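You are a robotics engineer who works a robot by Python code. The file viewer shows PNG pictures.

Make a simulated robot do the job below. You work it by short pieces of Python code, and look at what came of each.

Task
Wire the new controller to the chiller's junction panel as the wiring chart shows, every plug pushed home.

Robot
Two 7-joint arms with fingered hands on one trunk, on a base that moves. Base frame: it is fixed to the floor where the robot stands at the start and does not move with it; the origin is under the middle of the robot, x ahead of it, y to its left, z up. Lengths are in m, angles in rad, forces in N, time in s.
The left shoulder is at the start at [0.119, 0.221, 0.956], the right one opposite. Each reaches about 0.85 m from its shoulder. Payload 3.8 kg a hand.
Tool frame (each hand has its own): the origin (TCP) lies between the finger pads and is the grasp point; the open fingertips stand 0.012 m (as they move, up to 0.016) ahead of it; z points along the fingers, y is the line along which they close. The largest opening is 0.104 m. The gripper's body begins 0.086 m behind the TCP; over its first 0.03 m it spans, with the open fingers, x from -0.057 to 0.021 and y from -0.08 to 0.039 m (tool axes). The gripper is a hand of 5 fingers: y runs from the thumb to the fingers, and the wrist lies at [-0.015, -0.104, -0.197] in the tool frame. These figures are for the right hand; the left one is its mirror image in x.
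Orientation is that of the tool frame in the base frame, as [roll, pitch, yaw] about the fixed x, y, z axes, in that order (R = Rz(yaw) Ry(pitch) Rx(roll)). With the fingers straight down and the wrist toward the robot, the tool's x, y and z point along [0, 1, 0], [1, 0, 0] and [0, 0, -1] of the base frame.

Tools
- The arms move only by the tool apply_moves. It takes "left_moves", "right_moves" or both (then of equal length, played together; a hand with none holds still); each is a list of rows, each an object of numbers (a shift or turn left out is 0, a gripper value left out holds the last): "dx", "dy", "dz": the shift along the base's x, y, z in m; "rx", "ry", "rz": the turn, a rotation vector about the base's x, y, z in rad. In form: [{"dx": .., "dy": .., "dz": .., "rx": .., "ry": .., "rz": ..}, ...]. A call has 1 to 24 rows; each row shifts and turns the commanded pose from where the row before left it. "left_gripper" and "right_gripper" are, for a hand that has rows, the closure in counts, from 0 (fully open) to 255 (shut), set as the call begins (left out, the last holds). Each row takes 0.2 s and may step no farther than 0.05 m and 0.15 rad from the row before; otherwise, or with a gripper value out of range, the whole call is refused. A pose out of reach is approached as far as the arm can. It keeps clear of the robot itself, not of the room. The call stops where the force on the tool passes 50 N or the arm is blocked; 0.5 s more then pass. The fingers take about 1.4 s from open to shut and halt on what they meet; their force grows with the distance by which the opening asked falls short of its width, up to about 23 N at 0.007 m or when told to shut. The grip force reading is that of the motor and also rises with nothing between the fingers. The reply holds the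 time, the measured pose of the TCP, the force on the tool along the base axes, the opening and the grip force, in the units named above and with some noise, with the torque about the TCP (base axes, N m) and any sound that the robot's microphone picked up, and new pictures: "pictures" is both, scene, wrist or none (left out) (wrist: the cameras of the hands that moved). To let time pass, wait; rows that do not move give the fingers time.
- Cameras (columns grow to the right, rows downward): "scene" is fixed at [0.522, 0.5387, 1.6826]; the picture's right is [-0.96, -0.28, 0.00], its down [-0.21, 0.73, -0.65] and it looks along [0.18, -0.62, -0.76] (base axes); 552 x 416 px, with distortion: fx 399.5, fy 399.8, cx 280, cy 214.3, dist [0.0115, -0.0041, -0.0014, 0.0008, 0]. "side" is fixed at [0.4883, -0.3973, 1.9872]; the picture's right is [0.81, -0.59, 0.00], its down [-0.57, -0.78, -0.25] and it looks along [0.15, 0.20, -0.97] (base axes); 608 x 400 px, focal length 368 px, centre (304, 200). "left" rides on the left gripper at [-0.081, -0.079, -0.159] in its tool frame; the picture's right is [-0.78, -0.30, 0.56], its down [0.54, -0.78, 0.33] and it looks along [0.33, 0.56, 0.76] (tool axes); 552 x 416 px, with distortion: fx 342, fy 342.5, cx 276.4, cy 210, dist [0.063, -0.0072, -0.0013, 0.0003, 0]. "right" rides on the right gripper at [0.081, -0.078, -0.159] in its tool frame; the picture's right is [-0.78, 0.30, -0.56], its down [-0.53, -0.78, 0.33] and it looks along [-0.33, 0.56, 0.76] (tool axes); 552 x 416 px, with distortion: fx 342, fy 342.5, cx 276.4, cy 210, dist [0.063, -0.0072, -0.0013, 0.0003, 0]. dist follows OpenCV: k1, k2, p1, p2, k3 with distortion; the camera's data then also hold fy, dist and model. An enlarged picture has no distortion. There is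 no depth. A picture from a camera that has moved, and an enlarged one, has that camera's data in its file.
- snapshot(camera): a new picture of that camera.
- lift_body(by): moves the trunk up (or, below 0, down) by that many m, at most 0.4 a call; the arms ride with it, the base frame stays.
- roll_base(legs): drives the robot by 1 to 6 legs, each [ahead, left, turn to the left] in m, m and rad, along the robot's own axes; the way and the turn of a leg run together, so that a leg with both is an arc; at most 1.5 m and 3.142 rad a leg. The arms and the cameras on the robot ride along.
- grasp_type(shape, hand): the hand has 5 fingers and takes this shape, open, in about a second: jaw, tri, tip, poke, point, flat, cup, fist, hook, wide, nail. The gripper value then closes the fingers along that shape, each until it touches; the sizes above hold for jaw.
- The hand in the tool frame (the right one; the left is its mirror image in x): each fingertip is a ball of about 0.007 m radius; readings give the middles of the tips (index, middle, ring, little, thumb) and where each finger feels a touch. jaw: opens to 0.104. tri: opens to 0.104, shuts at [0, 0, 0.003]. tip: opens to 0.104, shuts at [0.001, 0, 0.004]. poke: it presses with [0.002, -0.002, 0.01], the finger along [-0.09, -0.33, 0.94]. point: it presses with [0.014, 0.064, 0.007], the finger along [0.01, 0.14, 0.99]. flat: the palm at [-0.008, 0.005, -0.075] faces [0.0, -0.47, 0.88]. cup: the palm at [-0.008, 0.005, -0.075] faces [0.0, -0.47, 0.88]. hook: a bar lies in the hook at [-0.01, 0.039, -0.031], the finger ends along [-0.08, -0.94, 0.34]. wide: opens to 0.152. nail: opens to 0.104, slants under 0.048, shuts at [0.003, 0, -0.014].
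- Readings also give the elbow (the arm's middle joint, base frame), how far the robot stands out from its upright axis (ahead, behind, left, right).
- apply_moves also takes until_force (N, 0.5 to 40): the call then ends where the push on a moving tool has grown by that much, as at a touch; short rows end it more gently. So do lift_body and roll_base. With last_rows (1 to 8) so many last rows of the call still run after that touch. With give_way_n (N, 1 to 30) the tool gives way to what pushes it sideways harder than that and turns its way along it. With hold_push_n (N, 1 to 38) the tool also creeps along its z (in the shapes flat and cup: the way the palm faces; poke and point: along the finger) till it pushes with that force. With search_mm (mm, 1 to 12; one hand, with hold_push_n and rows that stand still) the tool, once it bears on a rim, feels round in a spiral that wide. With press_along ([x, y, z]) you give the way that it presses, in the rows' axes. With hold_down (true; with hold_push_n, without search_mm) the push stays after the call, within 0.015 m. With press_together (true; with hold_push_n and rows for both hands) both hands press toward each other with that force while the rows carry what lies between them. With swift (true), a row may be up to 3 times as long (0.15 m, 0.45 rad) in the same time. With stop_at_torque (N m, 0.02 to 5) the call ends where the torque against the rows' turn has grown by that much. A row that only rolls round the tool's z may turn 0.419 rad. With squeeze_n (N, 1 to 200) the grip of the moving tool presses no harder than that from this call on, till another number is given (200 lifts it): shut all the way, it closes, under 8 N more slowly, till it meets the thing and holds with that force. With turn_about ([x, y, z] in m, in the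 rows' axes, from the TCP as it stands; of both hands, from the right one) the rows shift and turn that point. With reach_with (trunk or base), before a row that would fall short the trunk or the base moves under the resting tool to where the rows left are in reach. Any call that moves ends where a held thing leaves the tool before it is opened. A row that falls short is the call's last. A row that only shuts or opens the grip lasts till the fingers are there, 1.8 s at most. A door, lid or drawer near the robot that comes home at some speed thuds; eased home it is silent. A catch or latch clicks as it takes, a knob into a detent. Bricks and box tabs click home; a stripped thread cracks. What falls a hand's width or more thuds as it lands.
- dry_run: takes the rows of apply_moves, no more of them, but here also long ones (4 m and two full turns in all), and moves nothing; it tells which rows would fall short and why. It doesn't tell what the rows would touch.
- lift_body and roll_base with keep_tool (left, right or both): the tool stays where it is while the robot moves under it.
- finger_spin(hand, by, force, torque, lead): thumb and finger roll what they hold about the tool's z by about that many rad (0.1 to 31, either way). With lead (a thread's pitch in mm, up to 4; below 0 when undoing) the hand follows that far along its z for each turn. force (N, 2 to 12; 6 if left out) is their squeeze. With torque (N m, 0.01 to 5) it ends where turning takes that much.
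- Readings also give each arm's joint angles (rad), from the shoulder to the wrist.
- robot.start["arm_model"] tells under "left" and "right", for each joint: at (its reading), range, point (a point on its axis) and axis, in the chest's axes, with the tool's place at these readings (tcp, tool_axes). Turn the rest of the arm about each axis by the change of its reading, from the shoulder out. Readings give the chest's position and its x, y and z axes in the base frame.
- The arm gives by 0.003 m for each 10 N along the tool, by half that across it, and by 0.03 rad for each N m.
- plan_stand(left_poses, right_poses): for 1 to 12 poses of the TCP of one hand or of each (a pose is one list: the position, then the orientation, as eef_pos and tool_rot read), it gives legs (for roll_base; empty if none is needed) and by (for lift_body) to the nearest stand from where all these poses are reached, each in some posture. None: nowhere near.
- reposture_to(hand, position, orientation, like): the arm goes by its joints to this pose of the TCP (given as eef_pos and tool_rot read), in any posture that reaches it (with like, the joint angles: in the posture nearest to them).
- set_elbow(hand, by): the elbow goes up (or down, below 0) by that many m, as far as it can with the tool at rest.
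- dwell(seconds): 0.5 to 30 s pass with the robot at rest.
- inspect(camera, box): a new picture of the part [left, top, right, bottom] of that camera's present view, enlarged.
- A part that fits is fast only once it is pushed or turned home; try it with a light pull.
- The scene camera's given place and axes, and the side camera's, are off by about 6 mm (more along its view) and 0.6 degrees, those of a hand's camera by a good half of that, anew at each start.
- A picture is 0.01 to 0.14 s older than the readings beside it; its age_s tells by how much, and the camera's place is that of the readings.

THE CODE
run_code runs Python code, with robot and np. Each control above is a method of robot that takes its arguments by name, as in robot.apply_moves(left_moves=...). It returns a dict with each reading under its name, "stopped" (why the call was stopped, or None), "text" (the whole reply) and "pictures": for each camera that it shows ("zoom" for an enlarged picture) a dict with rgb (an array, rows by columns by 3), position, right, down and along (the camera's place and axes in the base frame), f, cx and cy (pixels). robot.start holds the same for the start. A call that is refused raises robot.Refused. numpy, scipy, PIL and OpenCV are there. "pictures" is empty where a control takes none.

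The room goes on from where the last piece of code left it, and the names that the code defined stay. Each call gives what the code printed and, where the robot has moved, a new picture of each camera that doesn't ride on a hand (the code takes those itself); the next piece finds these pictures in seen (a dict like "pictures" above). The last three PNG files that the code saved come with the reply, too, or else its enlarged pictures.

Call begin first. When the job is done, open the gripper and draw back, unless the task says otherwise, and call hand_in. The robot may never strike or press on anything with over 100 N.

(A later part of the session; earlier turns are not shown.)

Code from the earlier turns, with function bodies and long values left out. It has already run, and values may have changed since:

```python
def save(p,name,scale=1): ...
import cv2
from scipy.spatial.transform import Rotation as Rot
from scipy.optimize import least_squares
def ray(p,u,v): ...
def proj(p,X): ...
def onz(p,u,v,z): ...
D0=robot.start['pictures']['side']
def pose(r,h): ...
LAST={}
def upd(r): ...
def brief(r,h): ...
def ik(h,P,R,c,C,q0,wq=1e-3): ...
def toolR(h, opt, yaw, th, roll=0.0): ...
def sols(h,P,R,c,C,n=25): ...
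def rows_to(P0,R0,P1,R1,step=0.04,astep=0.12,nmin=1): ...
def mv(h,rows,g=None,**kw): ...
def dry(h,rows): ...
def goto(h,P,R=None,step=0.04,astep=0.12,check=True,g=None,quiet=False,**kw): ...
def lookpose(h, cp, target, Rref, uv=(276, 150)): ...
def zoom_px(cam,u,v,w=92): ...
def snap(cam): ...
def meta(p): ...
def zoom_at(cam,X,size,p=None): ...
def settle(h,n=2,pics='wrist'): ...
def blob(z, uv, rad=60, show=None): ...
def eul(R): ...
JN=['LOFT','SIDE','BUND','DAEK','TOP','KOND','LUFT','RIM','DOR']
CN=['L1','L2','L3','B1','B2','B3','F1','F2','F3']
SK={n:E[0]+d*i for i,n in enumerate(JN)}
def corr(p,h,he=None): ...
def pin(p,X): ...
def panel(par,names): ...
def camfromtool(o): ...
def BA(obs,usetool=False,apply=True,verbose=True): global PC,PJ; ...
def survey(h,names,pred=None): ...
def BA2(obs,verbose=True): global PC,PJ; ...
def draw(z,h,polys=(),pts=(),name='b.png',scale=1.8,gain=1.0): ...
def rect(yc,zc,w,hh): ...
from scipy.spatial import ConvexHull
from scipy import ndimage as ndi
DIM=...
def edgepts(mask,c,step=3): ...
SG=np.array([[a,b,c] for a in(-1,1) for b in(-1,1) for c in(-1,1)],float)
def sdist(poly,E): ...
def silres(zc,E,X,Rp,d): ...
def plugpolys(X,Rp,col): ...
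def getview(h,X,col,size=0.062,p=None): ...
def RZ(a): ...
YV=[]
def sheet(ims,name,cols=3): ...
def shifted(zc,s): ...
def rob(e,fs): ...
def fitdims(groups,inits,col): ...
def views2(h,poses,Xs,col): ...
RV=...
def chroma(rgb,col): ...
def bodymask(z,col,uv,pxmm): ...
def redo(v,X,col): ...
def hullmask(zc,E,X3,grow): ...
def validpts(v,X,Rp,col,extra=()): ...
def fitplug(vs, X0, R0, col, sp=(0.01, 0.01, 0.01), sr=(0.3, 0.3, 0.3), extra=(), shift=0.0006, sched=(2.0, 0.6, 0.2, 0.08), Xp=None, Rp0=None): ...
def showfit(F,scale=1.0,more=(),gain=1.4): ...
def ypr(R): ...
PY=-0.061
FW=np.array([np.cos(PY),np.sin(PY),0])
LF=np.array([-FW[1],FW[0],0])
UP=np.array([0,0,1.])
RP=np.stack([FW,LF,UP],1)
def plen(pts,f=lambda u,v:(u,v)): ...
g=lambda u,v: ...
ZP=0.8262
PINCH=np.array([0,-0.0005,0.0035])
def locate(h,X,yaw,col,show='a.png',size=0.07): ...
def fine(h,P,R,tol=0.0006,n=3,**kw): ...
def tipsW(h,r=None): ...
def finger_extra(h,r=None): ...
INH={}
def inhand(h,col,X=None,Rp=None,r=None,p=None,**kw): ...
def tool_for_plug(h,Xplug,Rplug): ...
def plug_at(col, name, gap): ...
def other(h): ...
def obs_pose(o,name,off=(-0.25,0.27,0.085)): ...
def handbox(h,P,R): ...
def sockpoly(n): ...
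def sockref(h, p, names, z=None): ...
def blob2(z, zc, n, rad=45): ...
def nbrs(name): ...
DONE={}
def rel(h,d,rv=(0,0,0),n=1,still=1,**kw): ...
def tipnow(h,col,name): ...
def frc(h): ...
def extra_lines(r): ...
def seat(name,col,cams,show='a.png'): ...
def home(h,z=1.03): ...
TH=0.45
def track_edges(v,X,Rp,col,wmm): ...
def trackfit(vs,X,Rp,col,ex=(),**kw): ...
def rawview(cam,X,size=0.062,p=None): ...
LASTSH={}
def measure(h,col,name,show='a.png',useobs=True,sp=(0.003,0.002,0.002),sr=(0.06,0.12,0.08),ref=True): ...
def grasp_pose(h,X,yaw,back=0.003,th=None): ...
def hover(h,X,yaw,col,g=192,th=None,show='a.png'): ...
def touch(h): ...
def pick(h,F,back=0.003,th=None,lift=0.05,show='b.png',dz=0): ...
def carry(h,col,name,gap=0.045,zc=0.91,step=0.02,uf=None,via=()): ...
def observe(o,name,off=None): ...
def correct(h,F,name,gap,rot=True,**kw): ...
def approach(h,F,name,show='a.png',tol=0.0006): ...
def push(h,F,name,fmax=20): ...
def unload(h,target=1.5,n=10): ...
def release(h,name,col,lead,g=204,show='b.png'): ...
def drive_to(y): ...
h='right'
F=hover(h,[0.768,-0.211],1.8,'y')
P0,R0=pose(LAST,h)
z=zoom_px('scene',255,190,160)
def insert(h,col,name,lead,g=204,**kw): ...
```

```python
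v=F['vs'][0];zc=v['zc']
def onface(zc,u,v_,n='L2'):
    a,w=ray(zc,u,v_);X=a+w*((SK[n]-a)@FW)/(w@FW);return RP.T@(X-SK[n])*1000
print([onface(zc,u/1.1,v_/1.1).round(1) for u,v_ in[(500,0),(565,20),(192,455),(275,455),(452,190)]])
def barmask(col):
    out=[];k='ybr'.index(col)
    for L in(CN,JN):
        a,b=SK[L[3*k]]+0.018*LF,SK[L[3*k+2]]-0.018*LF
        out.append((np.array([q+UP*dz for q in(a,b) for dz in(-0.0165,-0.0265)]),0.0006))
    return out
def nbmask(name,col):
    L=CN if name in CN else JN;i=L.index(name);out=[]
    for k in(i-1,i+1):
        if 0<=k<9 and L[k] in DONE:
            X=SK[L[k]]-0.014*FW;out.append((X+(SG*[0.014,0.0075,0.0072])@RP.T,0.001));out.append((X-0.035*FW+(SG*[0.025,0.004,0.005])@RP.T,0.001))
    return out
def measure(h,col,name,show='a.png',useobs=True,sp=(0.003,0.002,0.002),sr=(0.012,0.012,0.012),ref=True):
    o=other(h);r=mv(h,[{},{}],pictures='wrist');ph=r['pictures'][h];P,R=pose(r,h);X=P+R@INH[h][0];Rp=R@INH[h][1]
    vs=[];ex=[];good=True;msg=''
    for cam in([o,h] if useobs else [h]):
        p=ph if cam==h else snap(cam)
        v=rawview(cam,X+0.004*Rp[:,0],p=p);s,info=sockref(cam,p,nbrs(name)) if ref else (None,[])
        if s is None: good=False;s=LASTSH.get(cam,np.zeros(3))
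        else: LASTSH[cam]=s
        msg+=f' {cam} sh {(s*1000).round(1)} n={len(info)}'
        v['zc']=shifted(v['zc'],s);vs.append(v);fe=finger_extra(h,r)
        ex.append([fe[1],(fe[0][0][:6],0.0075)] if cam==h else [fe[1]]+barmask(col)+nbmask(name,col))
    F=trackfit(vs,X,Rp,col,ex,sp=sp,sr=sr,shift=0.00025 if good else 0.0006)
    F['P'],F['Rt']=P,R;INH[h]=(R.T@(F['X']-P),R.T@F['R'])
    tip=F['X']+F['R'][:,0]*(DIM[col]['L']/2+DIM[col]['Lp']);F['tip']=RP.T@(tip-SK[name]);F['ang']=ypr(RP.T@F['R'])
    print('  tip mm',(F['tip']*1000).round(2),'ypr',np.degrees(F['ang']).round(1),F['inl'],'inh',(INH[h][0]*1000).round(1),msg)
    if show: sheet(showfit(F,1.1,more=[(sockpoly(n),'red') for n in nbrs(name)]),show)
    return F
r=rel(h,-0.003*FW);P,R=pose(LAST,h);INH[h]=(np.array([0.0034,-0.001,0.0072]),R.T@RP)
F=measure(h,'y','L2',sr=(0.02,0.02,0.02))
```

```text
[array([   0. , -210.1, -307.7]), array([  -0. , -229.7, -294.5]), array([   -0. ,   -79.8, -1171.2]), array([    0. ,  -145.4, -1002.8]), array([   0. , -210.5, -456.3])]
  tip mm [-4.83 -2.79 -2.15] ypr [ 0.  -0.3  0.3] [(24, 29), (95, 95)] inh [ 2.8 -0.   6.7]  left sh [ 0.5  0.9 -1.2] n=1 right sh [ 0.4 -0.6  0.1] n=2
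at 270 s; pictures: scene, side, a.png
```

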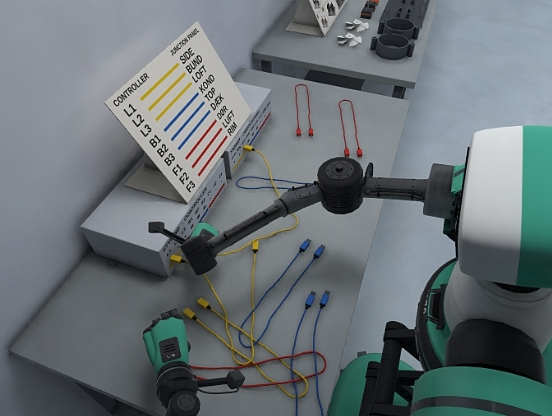

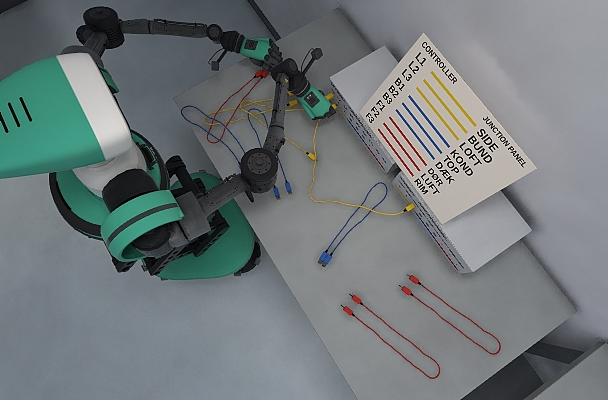

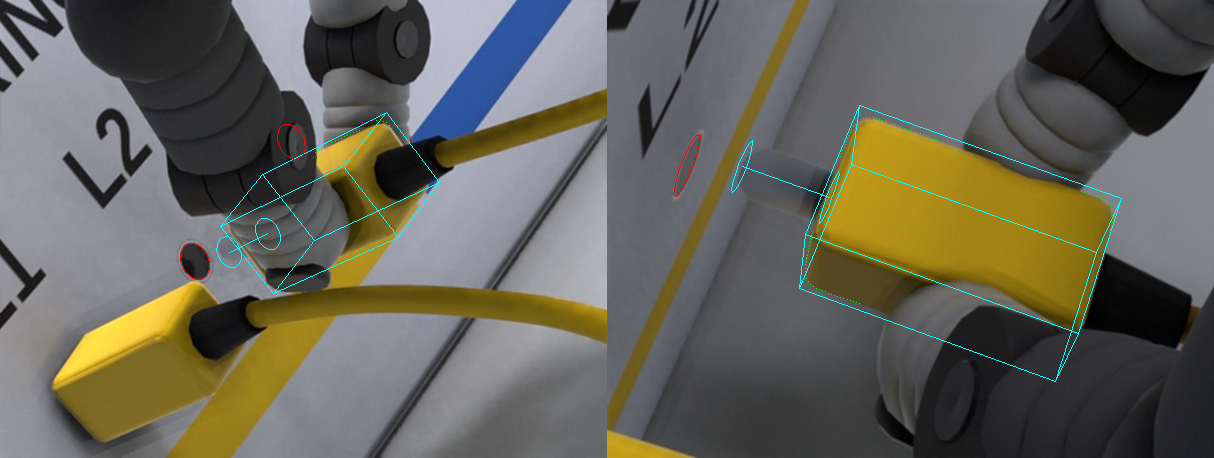

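```python
zc=F['vs'][0]['zc'];print([onface(zc,u/1.1,v_/1.1).round(1) for u,v_ in[(500,0),(548,0),(170,455),(232,455),(430,170)]])
for gap in(0.004,0.003,0.002):
    correct(h,F,'L2',gap,rot=False,until_force=4);F=measure(h,'y','L2')
    if np.linalg.norm(F['tip'][1:])<0.0006:break
ok=push(h,F,'L2')
if ok: release(h,'L2','y','Y3',g=206)
```

```text
[array([   0. , -105.2,  -15. ]), array([   0. , -116.9,  -23. ]), array([  0. ,  31.6, -17.9]), array([ -0. ,  21.2, -26.8]), array([  0. , -60.2, -24.5])]
  tip mm [-4.28  0.33 -0.42] ypr [ 0.1 -0.3  0.1] [(17, 30), (99, 99)] inh [4.  0.  6.9]  left sh [ 0.5  0.9 -1.2] n=1 right sh [0.5 0.  0.1] n=1
push -0.5:1 | -0.0:-0 | 2.1:2 | 4.0:2 | 5.8:5 | 6.8:8 | 7.4:10 | 11.0:10 ['heard: snap'] grip 0.0084 23.5
 unload [-3.3, -0.2, 1.9] [1.9 0.5 0.9]
 open 0.0214 [ 1.  -0.8 -0.1] ['right_touch: [-, -, -, -, [0.0002, -0.0293, -0.0032]]'] []
seat L2 off (fwd,left,up) mm [-0.99  0.02 -0.54] ang [-0.4 -1.3  2.5] [(55, 257), (202, 221)]
at 287 s; pictures: scene, side, a.png, b.png
```

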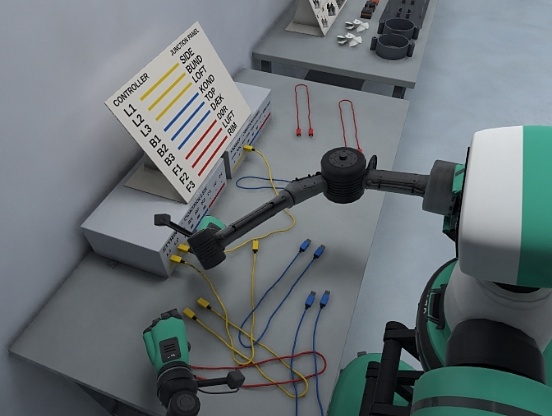

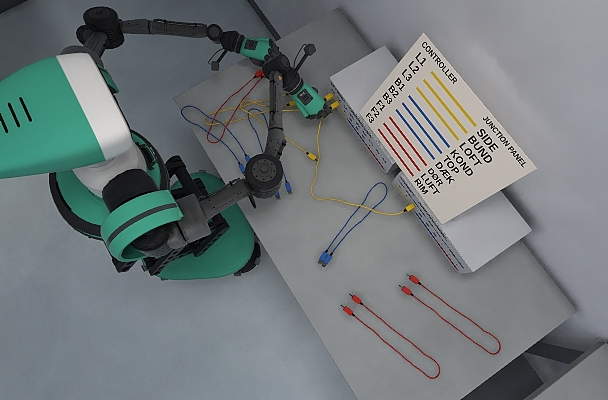

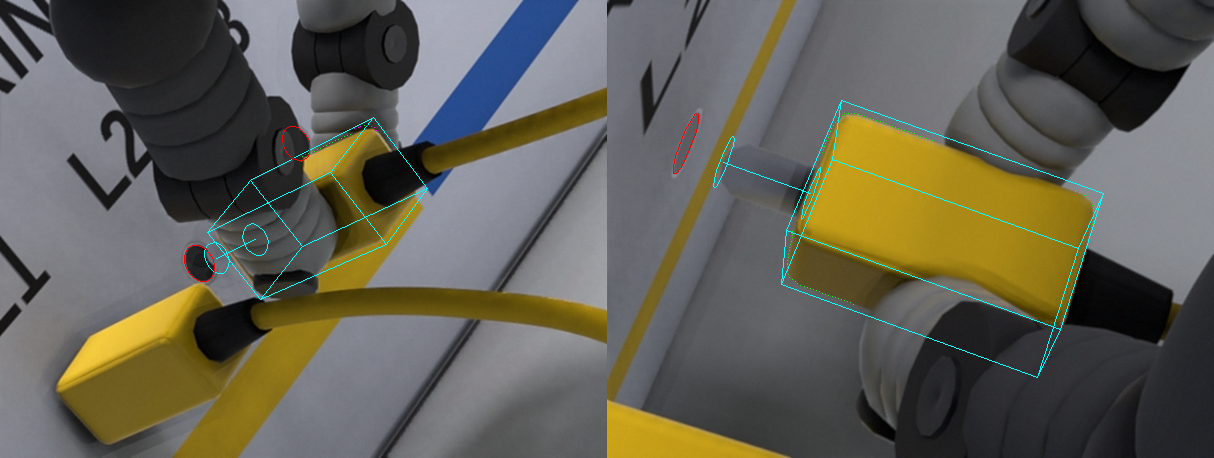

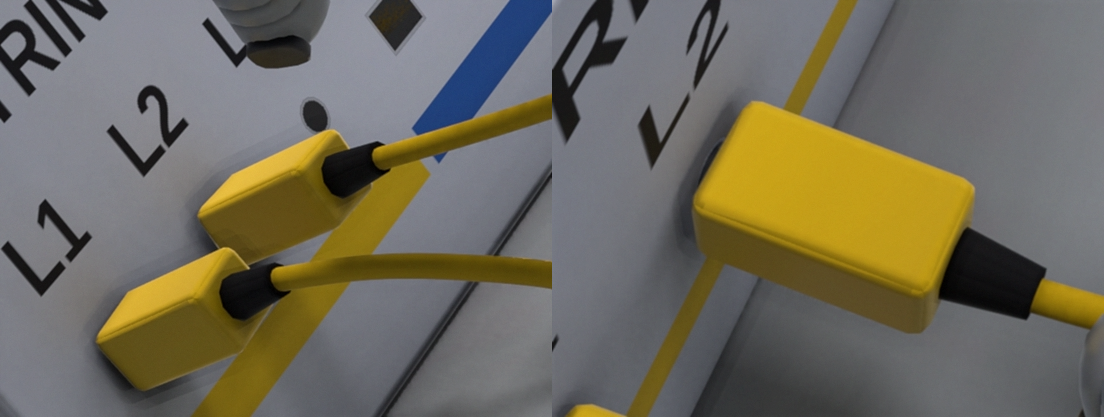

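```python
def seat_push(h,col,name,fgoal=14.5):
    log=[]
    for i in range(8):
        f=frc(h)[0]
        if f<-fgoal: break
        r=rel(h,FW*min(0.002,max(0.001,(fgoal+f)*0.0004)),n=2,still=2,until_force=8);log.append(f"{tipnow(h,col,name)[0][0]:.1f}:{-frc(h)[0]:.0f}"+(str(extra_lines(r)) if extra_lines(r) else ''))
    return log
def push(h,F,name,fmax=20):
    col=F['col']
    if np.linalg.norm(F['tip'][1:])>0.0004: rel(h,RP@np.array([0.0005,-0.8*F['tip'][1],-0.8*F['tip'][2]]),still=1)
    snapd=False;log=[]
    for i in range(26):
        r=rel(h,0.002*FW,n=2,still=2,until_force=8);t=tipnow(h,col,name)[0];f=frc(h);ex=extra_lines(r)
        log.append(f"{t[0]:.1f}:{-f[0]:.0f}"+(f"({f[1]:.0f},{f[2]:.0f})" if np.abs(f[1:]).max()>2.5 else '')+(' '+str(ex) if ex else ''))
        if any('heard' in e for e in ex): snapd=True;break
        if f[0]<-fmax or (t[0]<3.0 and f[0]<-6) or (r['stopped'] and 'left the tool' in r['stopped']): break
    if snapd: log+=seat_push(h,col,name,fgoal=max(14.5,-frc(h)[0]+3))
    print('push',' | '.join(log),'grip',LAST[h+'_finger_gap'],LAST[h+'_finger_force']);return snapd
def regrip(h,col,name,off=0.0,g=207):
    mv(h,[{}],g=g);X=plug_at(col,name,-DIM[col]['Lp'])+off*FW;R=toolR(h,'A',PY,TH);P=X-0.004*FW+0.0015*UP-R@PINCH
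    P0,R0=pose(LAST,h)
    if np.linalg.norm(P0-P)>0.08: goto(h,P+0.04*UP-0.04*FW,R,quiet=True)
    goto(h,P+0.022*UP,R,step=0.01,quiet=True);fine(h,P+0.022*UP,R,n=2);r=goto(h,P,R,step=0.004,until_force=4,quiet=True);r=mv(h,[{},{}])
    print(' regrip err',((pose(LAST,h)[0]-P)@RP*1000).round(1),frc(h).round(1),touch(h))
    r=mv(h,[{}],g=255);r=mv(h,[{},{}]);P,R=pose(r,h);INH[h]=(R.T@(X-P),R.T@RP);print(' closed',r[h+'_finger_gap'],r[h+'_finger_force'],frc(h).round(1),touch(h))
regrip(h,'y','L2',off=-0.001)
print(seat_push(h,'y','L2'))
release(h,'L2','y','Y3',g=207)
```

```text
regrip err [ 0.6  0.9 -0.1] [-0.2  0.8 -1. ] []
 closed 0.01 22.8 [ 0.4  0.8 -0.5] ['right_touch: [[0.0012, 0.0087, 0.0032], -, -, -, [0.0003, -0.0062, 0.0033]]']
['9.7:3', '10.0:6', '10.5:9', '10.9:11', '11.9:15']
 unload [-10.5, -3.5, -1.8, 1.7] [1.7 0.5 0.7]
 open 0.0173 [-0.3 -0.7  0. ] ['right_touch: [-, -, -, -, [-0.0009, -0.0292, -0.0041]]'] []
seat L2 off (fwd,left,up) mm [ 0.39 -0.05 -0.4 ] ang [ 0.2 -0.6  2.5] [(56, 254), (203, 223)]
at 305 s; pictures: scene, side, b.png
```

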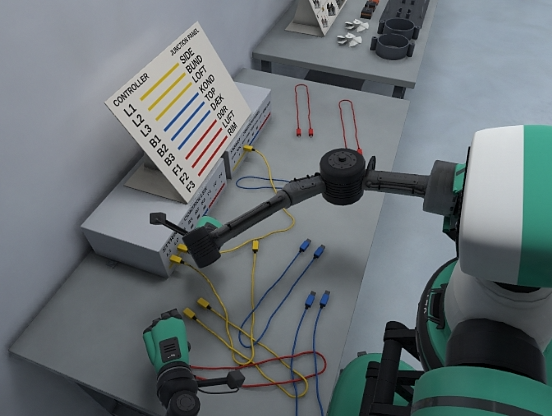

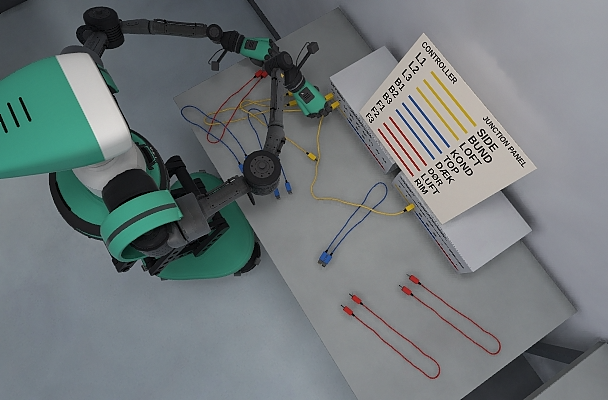

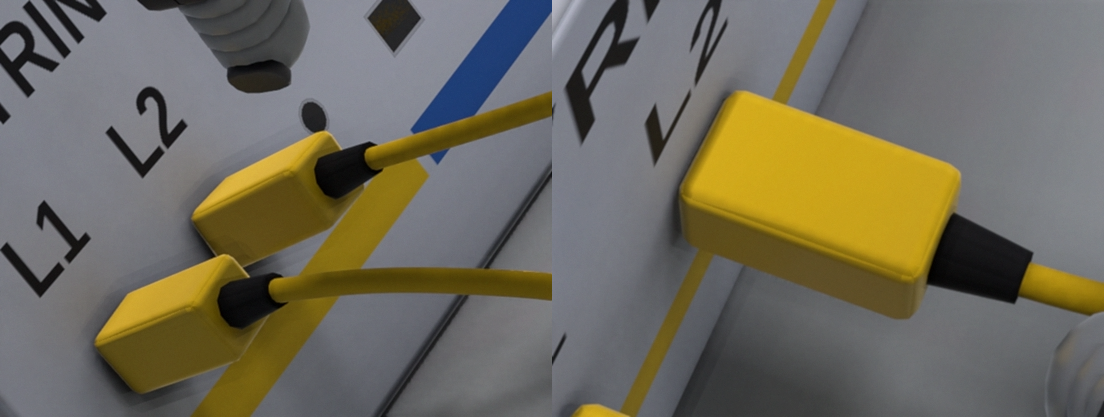

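```python
r=home('left');r=home('right');r=drive_to(-0.12)
def sidept(u,v): return onz(D0,u,v,ZP)[:2]+[-0.009,-0.001]
z=zoom_px('side',270,140,200);save(z,'b.png',1.6)
print(sidept(292,93),sidept(292,103))
h='left';F=hover(h,sidept(292,93),-0.35,'y')
```

```text
base [0.2273, -0.1122, -0.056] None []
[0.8489 0.1796] [0.8262 0.1479]
plug [0.8505 0.1802 0.8266] ypr [-0.3629  0.0034 -0.0071] [(191, 191)]
at 320 s; pictures: scene, side, b.png, a.png
```

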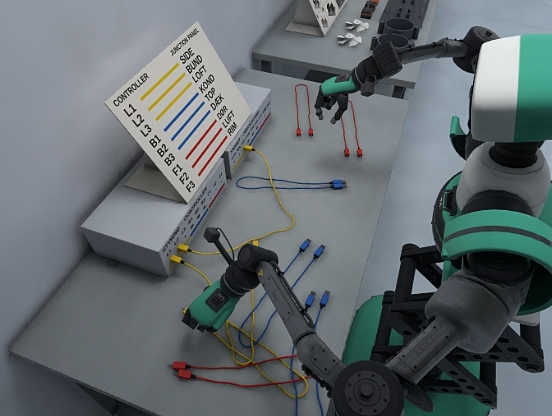

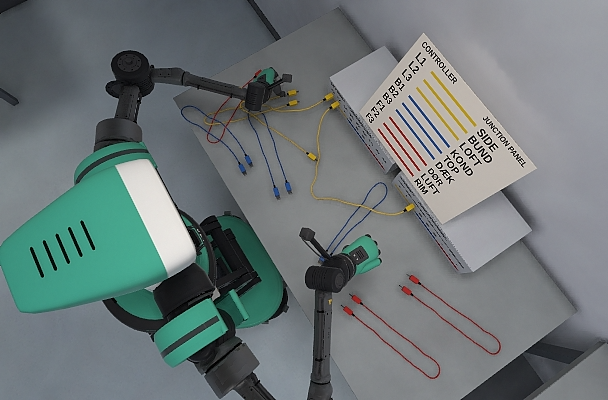

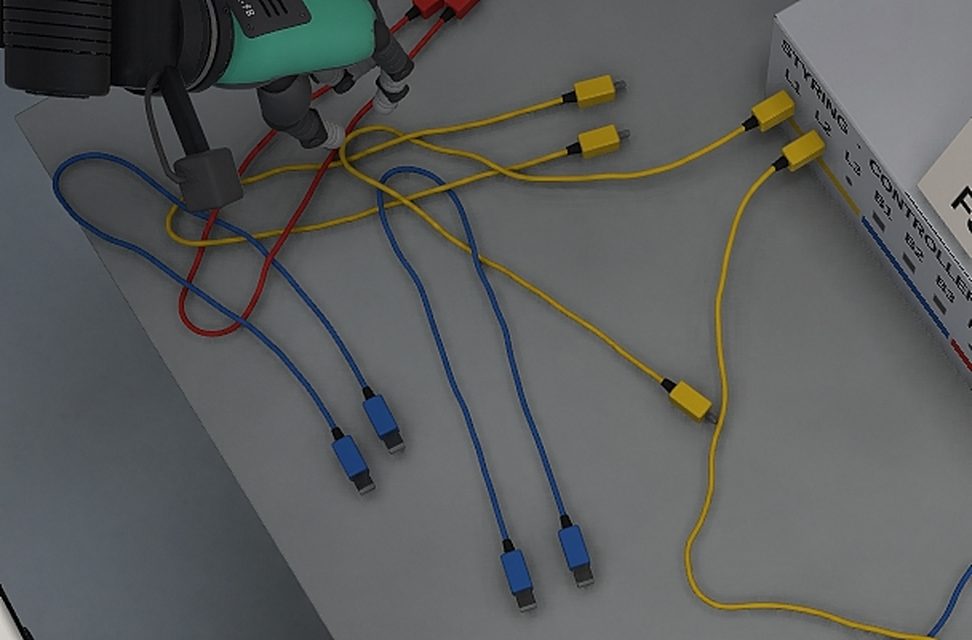

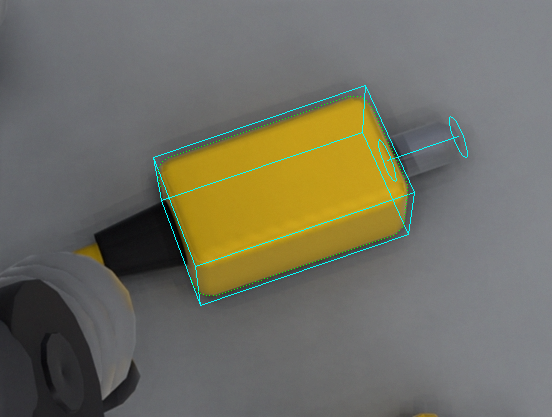

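```python
def barmask(col):
    out=[];k='ybr'.index(col)
    for L in(CN,JN):
        a,b=SK[L[3*k]]+0.018*LF,SK[L[3*k+2]]-0.018*LF
        out.append((np.array([q+UP*dz for q in(a,b) for dz in(-0.0155,-0.0265)]),0.0006))
    return out
def insert(h,col,name,lead,g=206,docarry=True,**kw):
    if docarry: carry(h,col,name,**kw)
    observe(other(h),name);LASTSH.clear()
    F=measure(h,col,name,show='c.png',sr=(0.05,0.06,0.08));F=approach(h,F,name);globals()['FI']=F
    if np.linalg.norm(F['tip'][1:])>0.0012 or F['inl'][-1][0]<0.75*F['inl'][-1][1]: print('NOT aligned');return False
    ok=push(h,F,name)
    if ok: release(h,name,col,lead,g=g)
    return ok
F2=pick(h,F,show=None)
ok=insert(h,'y','L3','Y1',zc=0.92,step=0.015)
```

```text
down err [ 0.2 -1.4  1.6] [-0.4, 0.0, 0.2] []
 closed 0.0103 22.6 [-0.6, 1.3, 0.0] ['left_touch: [[-0.0006, 0.0072, 0.0036], -, -, -, [-0.0003, -0.0082, 0.0015]]']
t=328.5 left pos=[0.8474, 0.182, 0.8833] rot=[-3.141, 0.448, 2.778] F=[0.7, -0.7, -0.5] gap=0.0103 ff=23.6 stop=None ['left_touch: [[-0.0009, 0.0067, 0.003], -, -, -, [-0.0005, -0.0084, 0.0022]]']
 in hand [ 0.1 -0.7  8.4] [-23.3   0.3  -0.7] [(94, 94)]
t=335.5 left pos=[0.8673, 0.0058, 0.88] rot=[3.131, 0.448, 3.115] F=[0.4, 1.0, 0.1] gap=0.0102 ff=23.1 stop=None ['left_touch: [[-0.0015, 0.0074, 0.0029], -, -, -, [-0.0009, -0.0083, 0.0031]]']
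  tip mm [-43.49  -1.41   4.63] ypr [-1.7 -4.6 -1. ] [(39, 39), (95, 95)] inh [-0.5 -0.8  8. ]  right sh [ 0.5 -0.4  0.2] n=2 left sh [1.5 0.2 0.1] n=2
  tip mm [-29.6   -0.19  -0.94] ypr [ 0.4 -0.3 -1.1] [(35, 36), (105, 118)] inh [-1.7 -0.4  7.6]  right sh [0.3 0.1 1. ] n=2 left sh [1.5 0.6 0.2] n=2
  tip mm [-12.59   0.13  -0.16] ypr [ 0.6 -0.4 -1.1] [(21, 21), (110, 117)] inh [-1.3  0.1  7.9]  right sh [0.2 0.1 0.9] n=2 left sh [1.1 1.1 0.3] n=2
  tip mm [-4.41  1.01 -1.65] ypr [ 0.6 -0.7 -1.2] [(12, 15), (104, 119)] inh [-1.2 -0.5  8.7]  right sh [0.3 0.1 0.9] n=2 left sh [-0.1  0.3  0.1] n=1
  tip mm [-3.42 -0.6  -1.94] ypr [ 0.6 -1.  -1.2] [(9, 11), (73, 116)] inh [ 0.7 -0.2  9.8]  right sh [0.1 0.1 1. ] n=2 left sh [-0.1  0.3  0.1] n=0
  tip mm [0.63 1.41 3.92] ypr [ 0.9 -1.2 -1.3] [(12, 12), (64, 106)] inh [-1.6 -0.1  8.7]  right sh [0.3 0.  0.9] n=1 left sh [-0.1  0.3  0.1] n=0
NOT aligned
at 365 s; pictures: scene, side, c.png, a.png
```

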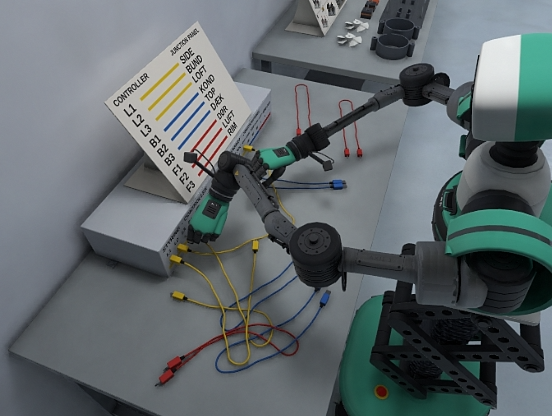

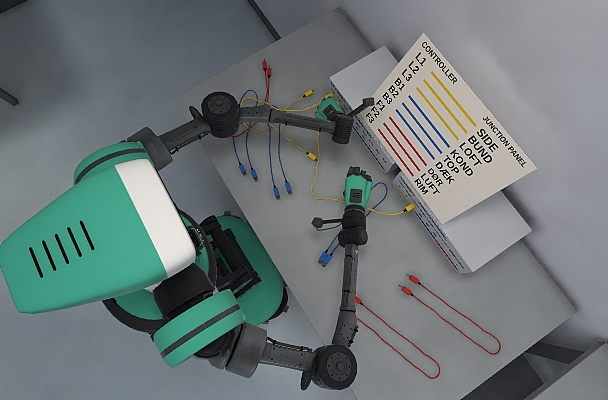

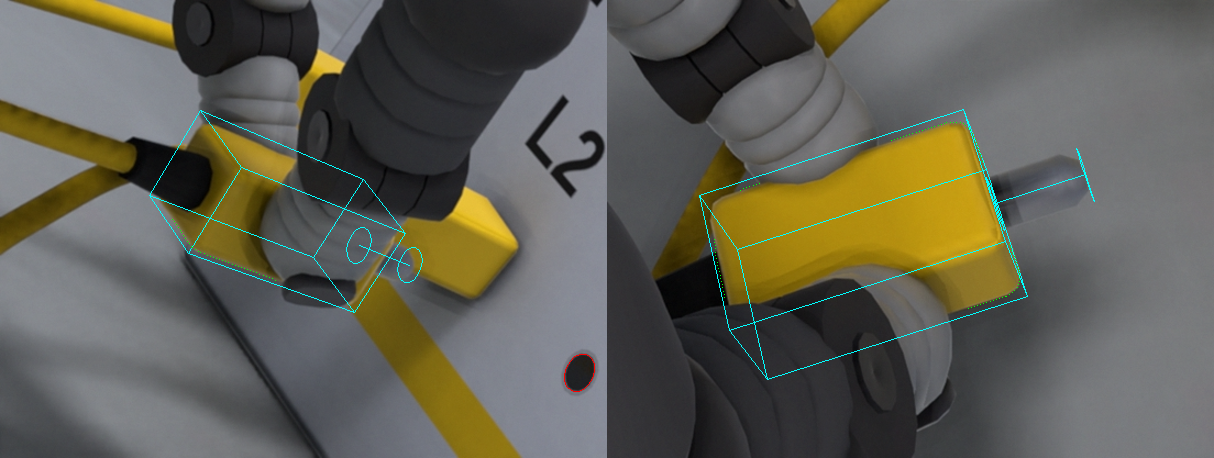

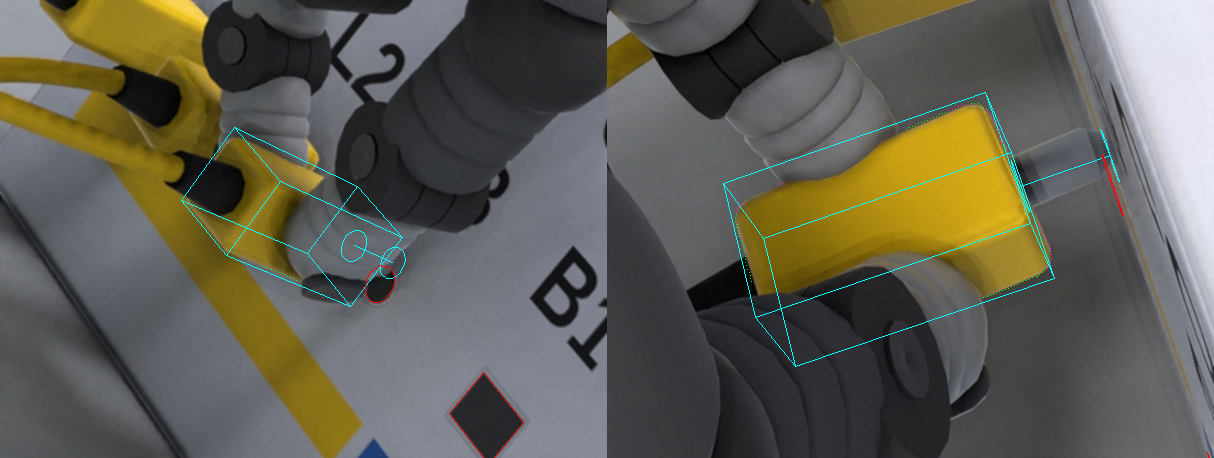

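```python
brief(LAST,h);print(frc(h),LAST['left_torque'],LAST['left_fingertips'],LAST['left_joint angles'],LAST['chest position'])
r=rel(h,-0.02*FW,n=3,still=2);brief(r,h);print(tipnow(h,'y','L3'))
P,R=pose(r,h);X=P+R@INH[h][0]
zo=rawview('right',X+0.004*FW,size=0.055);zh=rawview('left',X+0.004*FW,size=0.055)
sheet([draw(zo['z'],None,name=None,scale=1.4,gain=1.5),draw(zh['z'],None,name=None,scale=1.4,gain=1.5)],'a.png')
save(zoom_px('scene',240,330,220),'b.png',1.5)
```

```text
t=362.0 left pos=[0.911, 0.0038, 0.8807] rot=[3.127, 0.37, -3.137] F=[0.9, 0.5, -0.4] gap=0.0102 ff=22.7 stop=None ['left_touch: [[-0.0004, 0.0066, 0.0032], -, -, -, [-0.0008, -0.0076, 0.0034]]']
[ 0.8678  0.5539 -0.4   ] [0.02, 0.02, 0.0] [[-0.0013, 0.0113, 0.0044], [0.0078, -0.0035, -0.0582], [0.0251, -0.0039, -0.0664], [0.0367, -0.0058, -0.0706], [-0.0002, -0.0108, 0.0019]] [1.527, 0.183, -1.48, 0.935, 0.686, -1.768, 2.464] [0.237, -0.114, 1.1451]
t=366.2 left pos=[0.8894, 0.0029, 0.8805] rot=[3.127, 0.37, -3.137] F=[-0.1, -0.1, 0.0] gap=0.0102 ff=23.0 stop=None ['left_touch: [[-0.0007, 0.0072, 0.0036], -, -, -, [-0.0004, -0.008, 0.0028]]']
(array([-20.8723,  -0.8019,   3.7158]), array([ 0.9154, -1.152 , -1.3183]))
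at 366 s; pictures: scene, side, a.png, b.png
```

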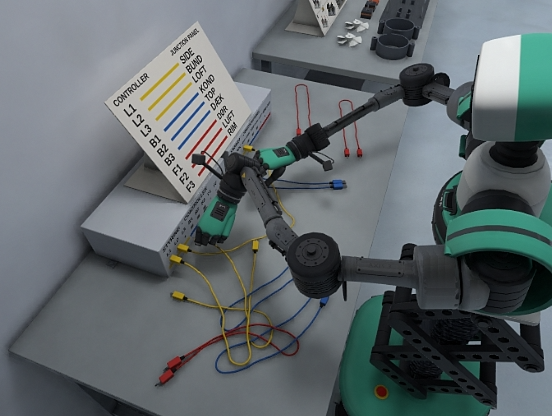

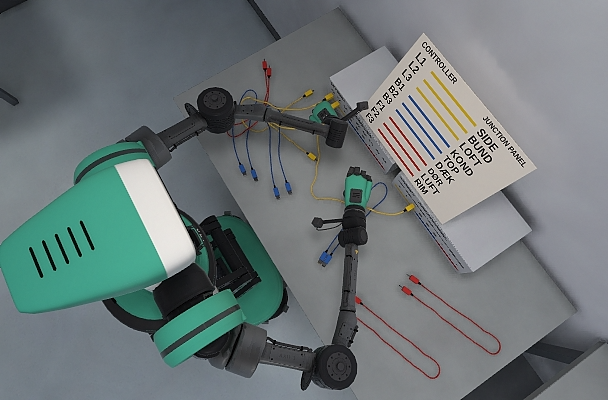

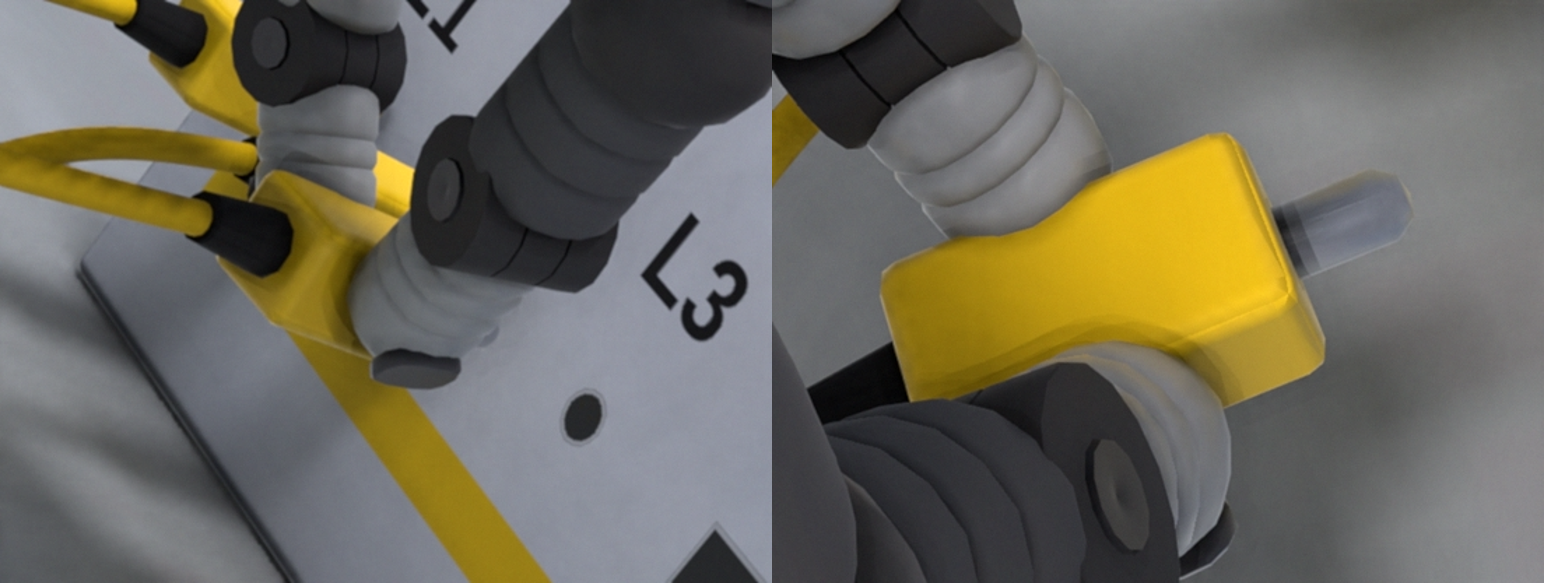

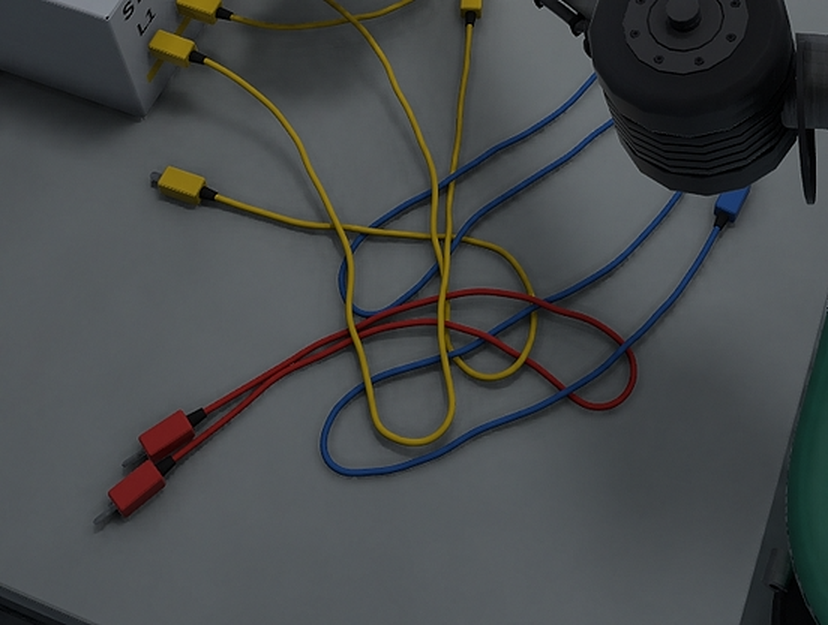

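```python
BOOT=dict(r0=0.004,r1=0.0028,Lb=0.0095)
AN=np.linspace(0,2*np.pi,25)[:-1];CIRC=np.c_[np.cos(AN),np.sin(AN)]
def bootpts(B=None,L=0.014):
    B=B or BOOT;return np.r_[np.c_[np.full(24,-L),B['r0']*CIRC],np.c_[np.full(24,-L-B['Lb']),B['r1']*CIRC]]
def bootpoly(zc,X,Rp,B=None):
    uv,dep=pin(zc,X+bootpts(B)@Rp.T);return uv[ConvexHull(uv).vertices],zc['f']/dep.mean()
def boot_edges(v,zc,X,Rp,wmm,masks=()):
    if 'lum' not in v: v['lum']=cv2.GaussianBlur(np.asarray(v['z']['rgb']).astype('float32').max(2),(0,0),0.8)
    g=v['lum'];poly,s=bootpoly(zc,X,Rp);S=[];N=[];m=len(poly);acc=0
    for i in range(m):
        a,b=poly[i],poly[(i+1)%m];L=np.linalg.norm(b-a);t=(b-a)/L
        while acc<L: S.append(a+t*acc);N.append([t[1],-t[0]]);acc+=2.5
        acc-=L
    S=np.array(S);N=np.array(N);w=wmm*s/1000;ss=np.arange(-w-5,w+5.01,0.5);Q=S[:,None]+ss[None,:,None]*N[:,None];H,W=g.shape
    ok=(Q[...,0].min(1)>0)&(Q[...,0].max(1)<W-1)&(Q[...,1].min(1)>0)&(Q[...,1].max(1)<H-1)
    pr=ndi.map_coordinates(g,[Q[...,1],Q[...,0]],order=1,mode='nearest')
    c=poly.mean(0).astype(int);k=int(3*s/1000);patch=g[max(c[1]-k,0):c[1]+k,max(c[0]-k,0):c[0]+k]
    if patch.size==0: return np.zeros((0,2))
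    th=np.percentile(patch,25)*1.5+12;E=[]
    for k in np.where(ok)[0]:
        p_=pr[k];idx=np.where((p_[10:-11]<th)&(p_[11:-10]>=th))[0]+10;idx=[i for i in idx if p_[i-9:i-2].max()<th and p_[i+3:i+9].min()>th]
        if not idx: continue
        i=min(idx,key=lambda i:abs(ss[i]));seg=p_[i-7:i+11];lo=seg[:3].mean();hi=seg[-3:].mean()
        if hi-lo<20: continue
        E.append(S[k]+N[k]*(ss[i-7]-0.25+np.clip((hi-seg)/(hi-lo),0,1).sum()*0.5))
    E=np.array(E).reshape(-1,2)
    if len(E):
        bad=hullmask(zc,E,X+np.array([[xx,a*0.0018,b*0.0018] for xx in(-0.014-BOOT['Lb'],-0.04) for a in(-1,1) for b in(-1,1)])@Rp.T,0.0007)
        if (Rp.T@(zc['position']-X))[0]>-0.014: bad|=hullmask(zc,E,X+(SG*[0.014,0.0075,0.0072])@Rp.T,0.0003)
        for X3,gr in masks: bad|=hullmask(zc,E,X3,gr)
        E=E[~bad]
    return E
def bootres(zc,E,X,Rp,B=None):
    poly,s=bootpoly(zc,X,Rp,B);return sdist(poly,E)/s*1000
# size the boot on the earlier table views
data=[]
for G,Xs,col,yaws in[(YV,[[0.8099,-0.2012],[0.7681,-0.2111]],'y',[1.868,1.803]),(RV,[[0.7425,-0.5698],[0.7833,-0.5574]],'r',[1.867,1.864])]:
    for k in range(2):
        Fk=fitplug([g[k] for g in G],np.r_[Xs[k],ZP],RZ(yaws[k]),col,sr=(0.01,0.01,0.1))
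        data+=[(v,shifted(v['zc'],v['sh']),Fk['X'],Fk['R']) for v in Fk['vs']]
for w in(1.5,0.8):
    Es=[boot_edges(v,zc,X,Rp,w) for v,zc,X,Rp in data]
    f=lambda x:rob(np.concatenate([bootres(zc,E,X,Rp,dict(r0=x[0],r1=x[1],Lb=x[2])) for (v,zc,X,Rp),E in zip(data,Es) if len(E)]),0.15)
    s=least_squares(f,[BOOT['r0'],BOOT['r1'],BOOT['Lb']],x_scale=0.001);BOOT.update(r0=s.x[0],r1=s.x[1],Lb=s.x[2]);print(BOOT,np.median(np.abs(s.fun)),len(s.fun))
def sockobs(cam,p,names):
    pc=corr(p,cam);out=[]
    for n in names:
        q=proj(pc,SK[n])[0]
        if not(10<q[0]<542 and 10<q[1]<406): continue
        w=SK[n]-pc['position'];w/=np.linalg.norm(w)
        if w@FW<0.07: continue
        zz=zoom_px(cam,q[0],q[1],92);zc=corr(zz,cam);b=blob2(zz,zc,n,rad=30)
        if b is not None and b[1]>0.88: out.append((n,zc,b[0],b[1]))
    return out
INC={}
def camframe(zc): return np.array(zc['position']),np.stack([zc['right'],zc['down'],zc['along']],1)
def measure(h,col,name,show='a.png',first=False,ref=True):
    o=other(h);r=mv(h,[{},{}],pictures='wrist');ph=r['pictures'][h];po=snap(o);P,R=pose(r,h);Cp,Cr=camframe(corr(ph,h))
    if first or h not in INC: X0=P+R@INH[h][0];R0=R@INH[h][1];sp=np.array([0.002,0.0012,0.0015]);sr=np.array([0.05,0.07,0.08])
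    else: X0=Cp+Cr@INC[h][0];R0=Cr@INC[h][1];sp=np.array([0.0006,0.0006,0.0003]);sr=np.array([0.012,0.012,0.03])
    vo=rawview(o,X0,p=po);vh=rawview(h,X0+0.004*R0[:,0],p=ph);fe=finger_extra(h,r)
    So=sockobs(o,po,nbrs(name)) if ref else [];Sh=sockobs(h,ph,nbrs(name)) if ref else []
    exh=[fe[1],(fe[0][0][:6],0.0075)];exo=[fe[1]]+barmask(col)+nbmask(name,col)
    so0=LASTSH.get(o,np.zeros(3));sh0=0.7*LASTSH.get(h,np.zeros(3));x=np.r_[np.zeros(6),sh0,so0];d=DIM[col]
    def get(x): return X0+R0@x[:3],R0@Rot.from_rotvec(x[3:6]).as_matrix()
    def sockres(S,s): 
        return np.concatenate([(pin(shifted(zc,s),SK[n])[0][0]-uv)*pin(zc,SK[n])[1][0]/zc['f']*1000 for n,zc,uv,q in S]+[np.zeros(0)])
    def f(x,fs,Eh,Eo,Eb,raw=False):
        X,Rp=get(x);zo=shifted(vo['zc'],x[9:12]);Xw=X+x[6:9]
        a=[silres(vh['zc'],Eh,X,Rp,d) if len(Eh) else np.zeros(0),silres(zo,Eo,Xw,Rp,d) if len(Eo) else np.zeros(0),bootres(zo,Eb,Xw,Rp) if len(Eb) else np.zeros(0)]
        if raw: return a
        return np.concatenate([rob(e,fs)/0.35 for e in a]+[rob(sockres(Sh,x[6:9]),0.5)/0.15,rob(sockres(So,x[9:12]),0.5)/0.08,x[:3]/sp,x[3:6]/sr,(x[6:9]-sh0)/0.0007,(x[9:12]-so0)/0.0007])
    E0=np.zeros((0,2));xs=np.r_[[0.001]*3,[0.05]*3,[0.001]*6]
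    x=least_squares(f,x,x_scale=xs,args=(1,E0,E0,E0)).x
    for w,fs in[(2.5,1.0),(1.8,0.5),(1.2,0.25),(0.7,0.12)]:
        X,Rp=get(x);Xw=X+x[6:9];vh['sh']=np.zeros(3);vo['sh']=x[9:12];zo=shifted(vo['zc'],x[9:12])
        track_edges(vh,X,Rp,col,w);Eh=validpts(vh,X,Rp,col,exh) if len(vh['E']) else E0
        track_edges(vo,Xw,Rp,col,min(w,1.5));Eo=validpts(dict(vo,zc=zo),Xw,Rp,col,exo) if len(vo['E']) else E0
        Eb=boot_edges(vo,zo,Xw,Rp,w,masks=[fe[1]])
        s=least_squares(f,x,x_scale=xs,args=(fs,Eh,Eo,Eb),max_nfev=30);x=s.x
    X,Rp=get(x);Xw=X+x[6:9];res=f(x,0,Eh,Eo,Eb,True);LASTSH[h]=x[6:9];LASTSH[o]=x[9:12]
    INC[h]=(Cr.T@(X-Cp),Cr.T@Rp);INH[h]=(R.T@(Xw-P),R.T@Rp)
    vh.update(sh=x[6:9],used=Eh,res=res[0]);vo.update(sh=x[9:12],used=np.r_[Eo,Eb],res=np.r_[res[1],res[2]])
    F=dict(X=Xw,R=Rp,vs=[vo,vh],col=col,P=P,Rt=R,inl=[(int((np.abs(e)<0.25).sum()),len(e)) for e in(res[2],res[1],res[0])])
    tip=Xw+Rp[:,0]*(d['L']/2+d['Lp']);F['tip']=RP.T@(tip-SK[name]);F['ang']=ypr(RP.T@Rp)
    print('  tip',(F['tip']*1000).round(2),'ypr',np.degrees(F['ang']).round(1),F['inl'],'inh',(INH[h][0]*1000).round(1),'sh',(x[6:9]*1000).round(1),len(Sh),(x[9:12]*1000).round(1),len(So))
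    if show: sheet(showfit(F,1.0,more=[(sockpoly(n),'red') for n in nbrs(name)]),show)
    return F
P,R=pose(LAST,h);r=rel(h,-0.05*FW+0.012*UP,n=5);LASTSH.clear()
F=measure(h,'y','L3',first=True);F=measure(h,'y','L3',show=None)
```

```text
{'r0': np.float64(0.004214365064833386), 'r1': np.float64(0.003005976095983041), 'Lb': np.float64(0.010004427992797084)} 0.07130653260433993 541
{'r0': np.float64(0.004214159093574306), 'r1': np.float64(0.0029993685888494155), 'Lb': np.float64(0.010013246491825086)} 0.07410424337781196 575
  tip [-71.22   0.42  15.71] ypr [ 3.7 -1.5 -4.2] [(58, 88), (54, 67), (106, 106)] inh [-0.4  0.3  7.4] sh [-0.6  1.1  0.5] 2 [ 0. -0.  1.] 2
  tip [-72.02  -1.9   15.53] ypr [-1.4 -1.5 -4. ] [(60, 89), (64, 70), (109, 109)] inh [0.5 0.2 7.4] sh [-0.5  1.2  0.4] 2 [ 0.1 -0.1  1. ] 2
at 369 s; pictures: scene, side, a.png
```

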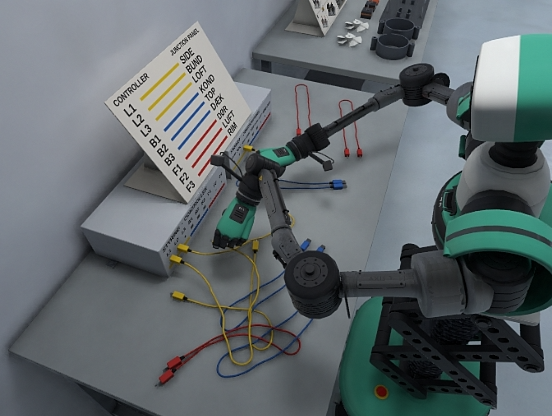

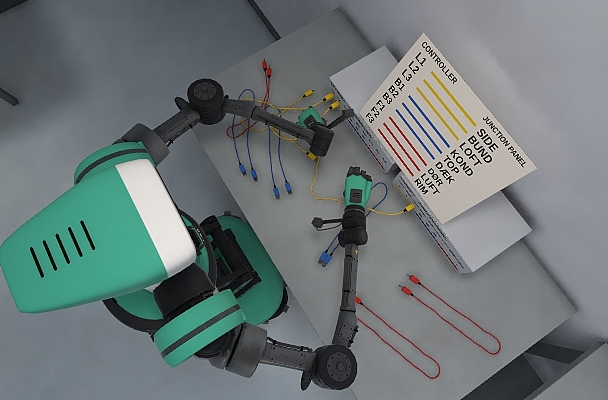

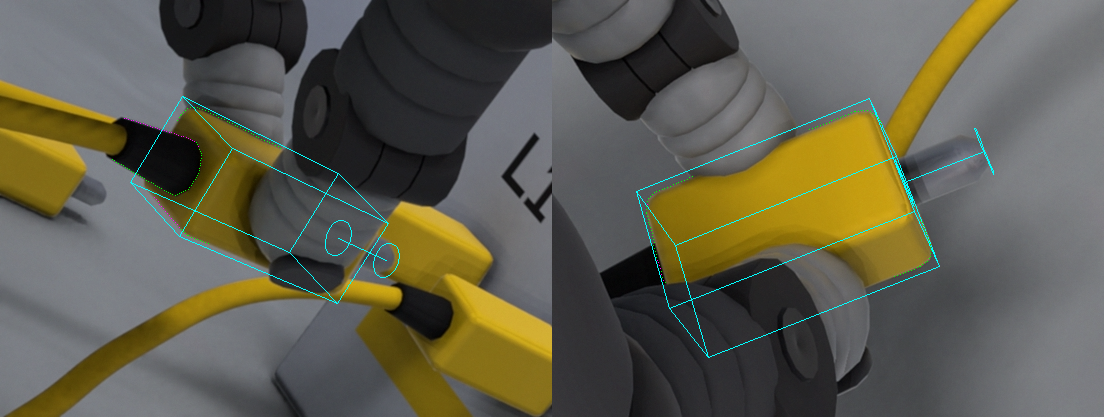

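```python
def quick(h,col,mode):
    if mode=='row': r=mv(h,[{}],pictures='wrist');ph=r['pictures'][h]
    else: r=upd(robot.dwell(seconds=0.5));ph=snap(h)
    Cp,Cr=camframe(corr(ph,h));X=Cp+Cr@INC[h][0];Rp=Cr@INC[h][1];v=rawview(h,X+0.004*Rp[:,0],p=ph);fe=finger_extra(h,r)
    F2=trackfit([v],X,Rp,col,[[fe[1],(fe[0][0][:6],0.0075)]],sp=(0.001,0.001,0.0003),sr=(0.01,0.01,0.1));t=np.array(r[h+'_fingertips'])*1000
    print(mode,r['clock'],np.degrees(ypr(RP.T@F2['R'])).round(1),(Rp.T@(F2['X']-X)*1000).round(1),F2['inl'],t[0].round(1),t[4].round(1),r[h+'_finger_force'],r[h+'_finger_gap'])
for m in['dwell']*4+['row']*4: quick(h,'y',m)
```

```text
dwell 369.3 [-5.5 -1.8 -3.8] [-0.5 -0.2 -0.1] [(93, 112)] [-1.3 11.3  4.4] [  2.5 -11.7   1.9] 23.2 0.0095
dwell 369.8 [-5.3 -1.8 -3.9] [-0.4 -0.2 -0.1] [(92, 108)] [-1.3 11.3  4.4] [  0.6 -12.4   1.4] 22.9 0.0095
dwell 370.3 [-5.3 -1.7 -3.9] [-0.4 -0.2 -0.1] [(92, 108)] [-1.3 11.3  4.4] [  0.6 -12.4   1.4] 23.0 0.0095
dwell 370.9 [-3.  -1.7 -3.9] [ 0.2 -0.1 -0. ] [(103, 105)] [-1.3 11.3  4.4] [  0.1 -12.1   1.7] 23.2 0.0096
row 371.1 [-3.  -1.7 -3.9] [ 0.1 -0.1 -0. ] [(103, 105)] [-1.3 11.3  4.4] [  0.1 -12.1   1.7] 23.1 0.0096
row 371.4 [-3.  -1.7 -3.9] [ 0.2 -0.1 -0. ] [(103, 106)] [-1.3 11.3  4.4] [  0.1 -12.1   1.7] 22.8 0.0096
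row 371.7 [-3.  -1.7 -3.9] [ 0.2 -0.1 -0. ] [(103, 105)] [-1.3 11.3  4.4] [  0.1 -12.1   1.7] 23.0 0.0096
row 372.0 [-3.  -1.7 -3.9] [ 0.2 -0.1 -0. ] [(102, 105)] [-1.3 11.3  4.4] [  0.1 -12.1   1.7] 23.0 0.0096
at 372 s; pictures: scene, side, 787_zoom.png, 789_zoom.png, 791_zoom.png
```

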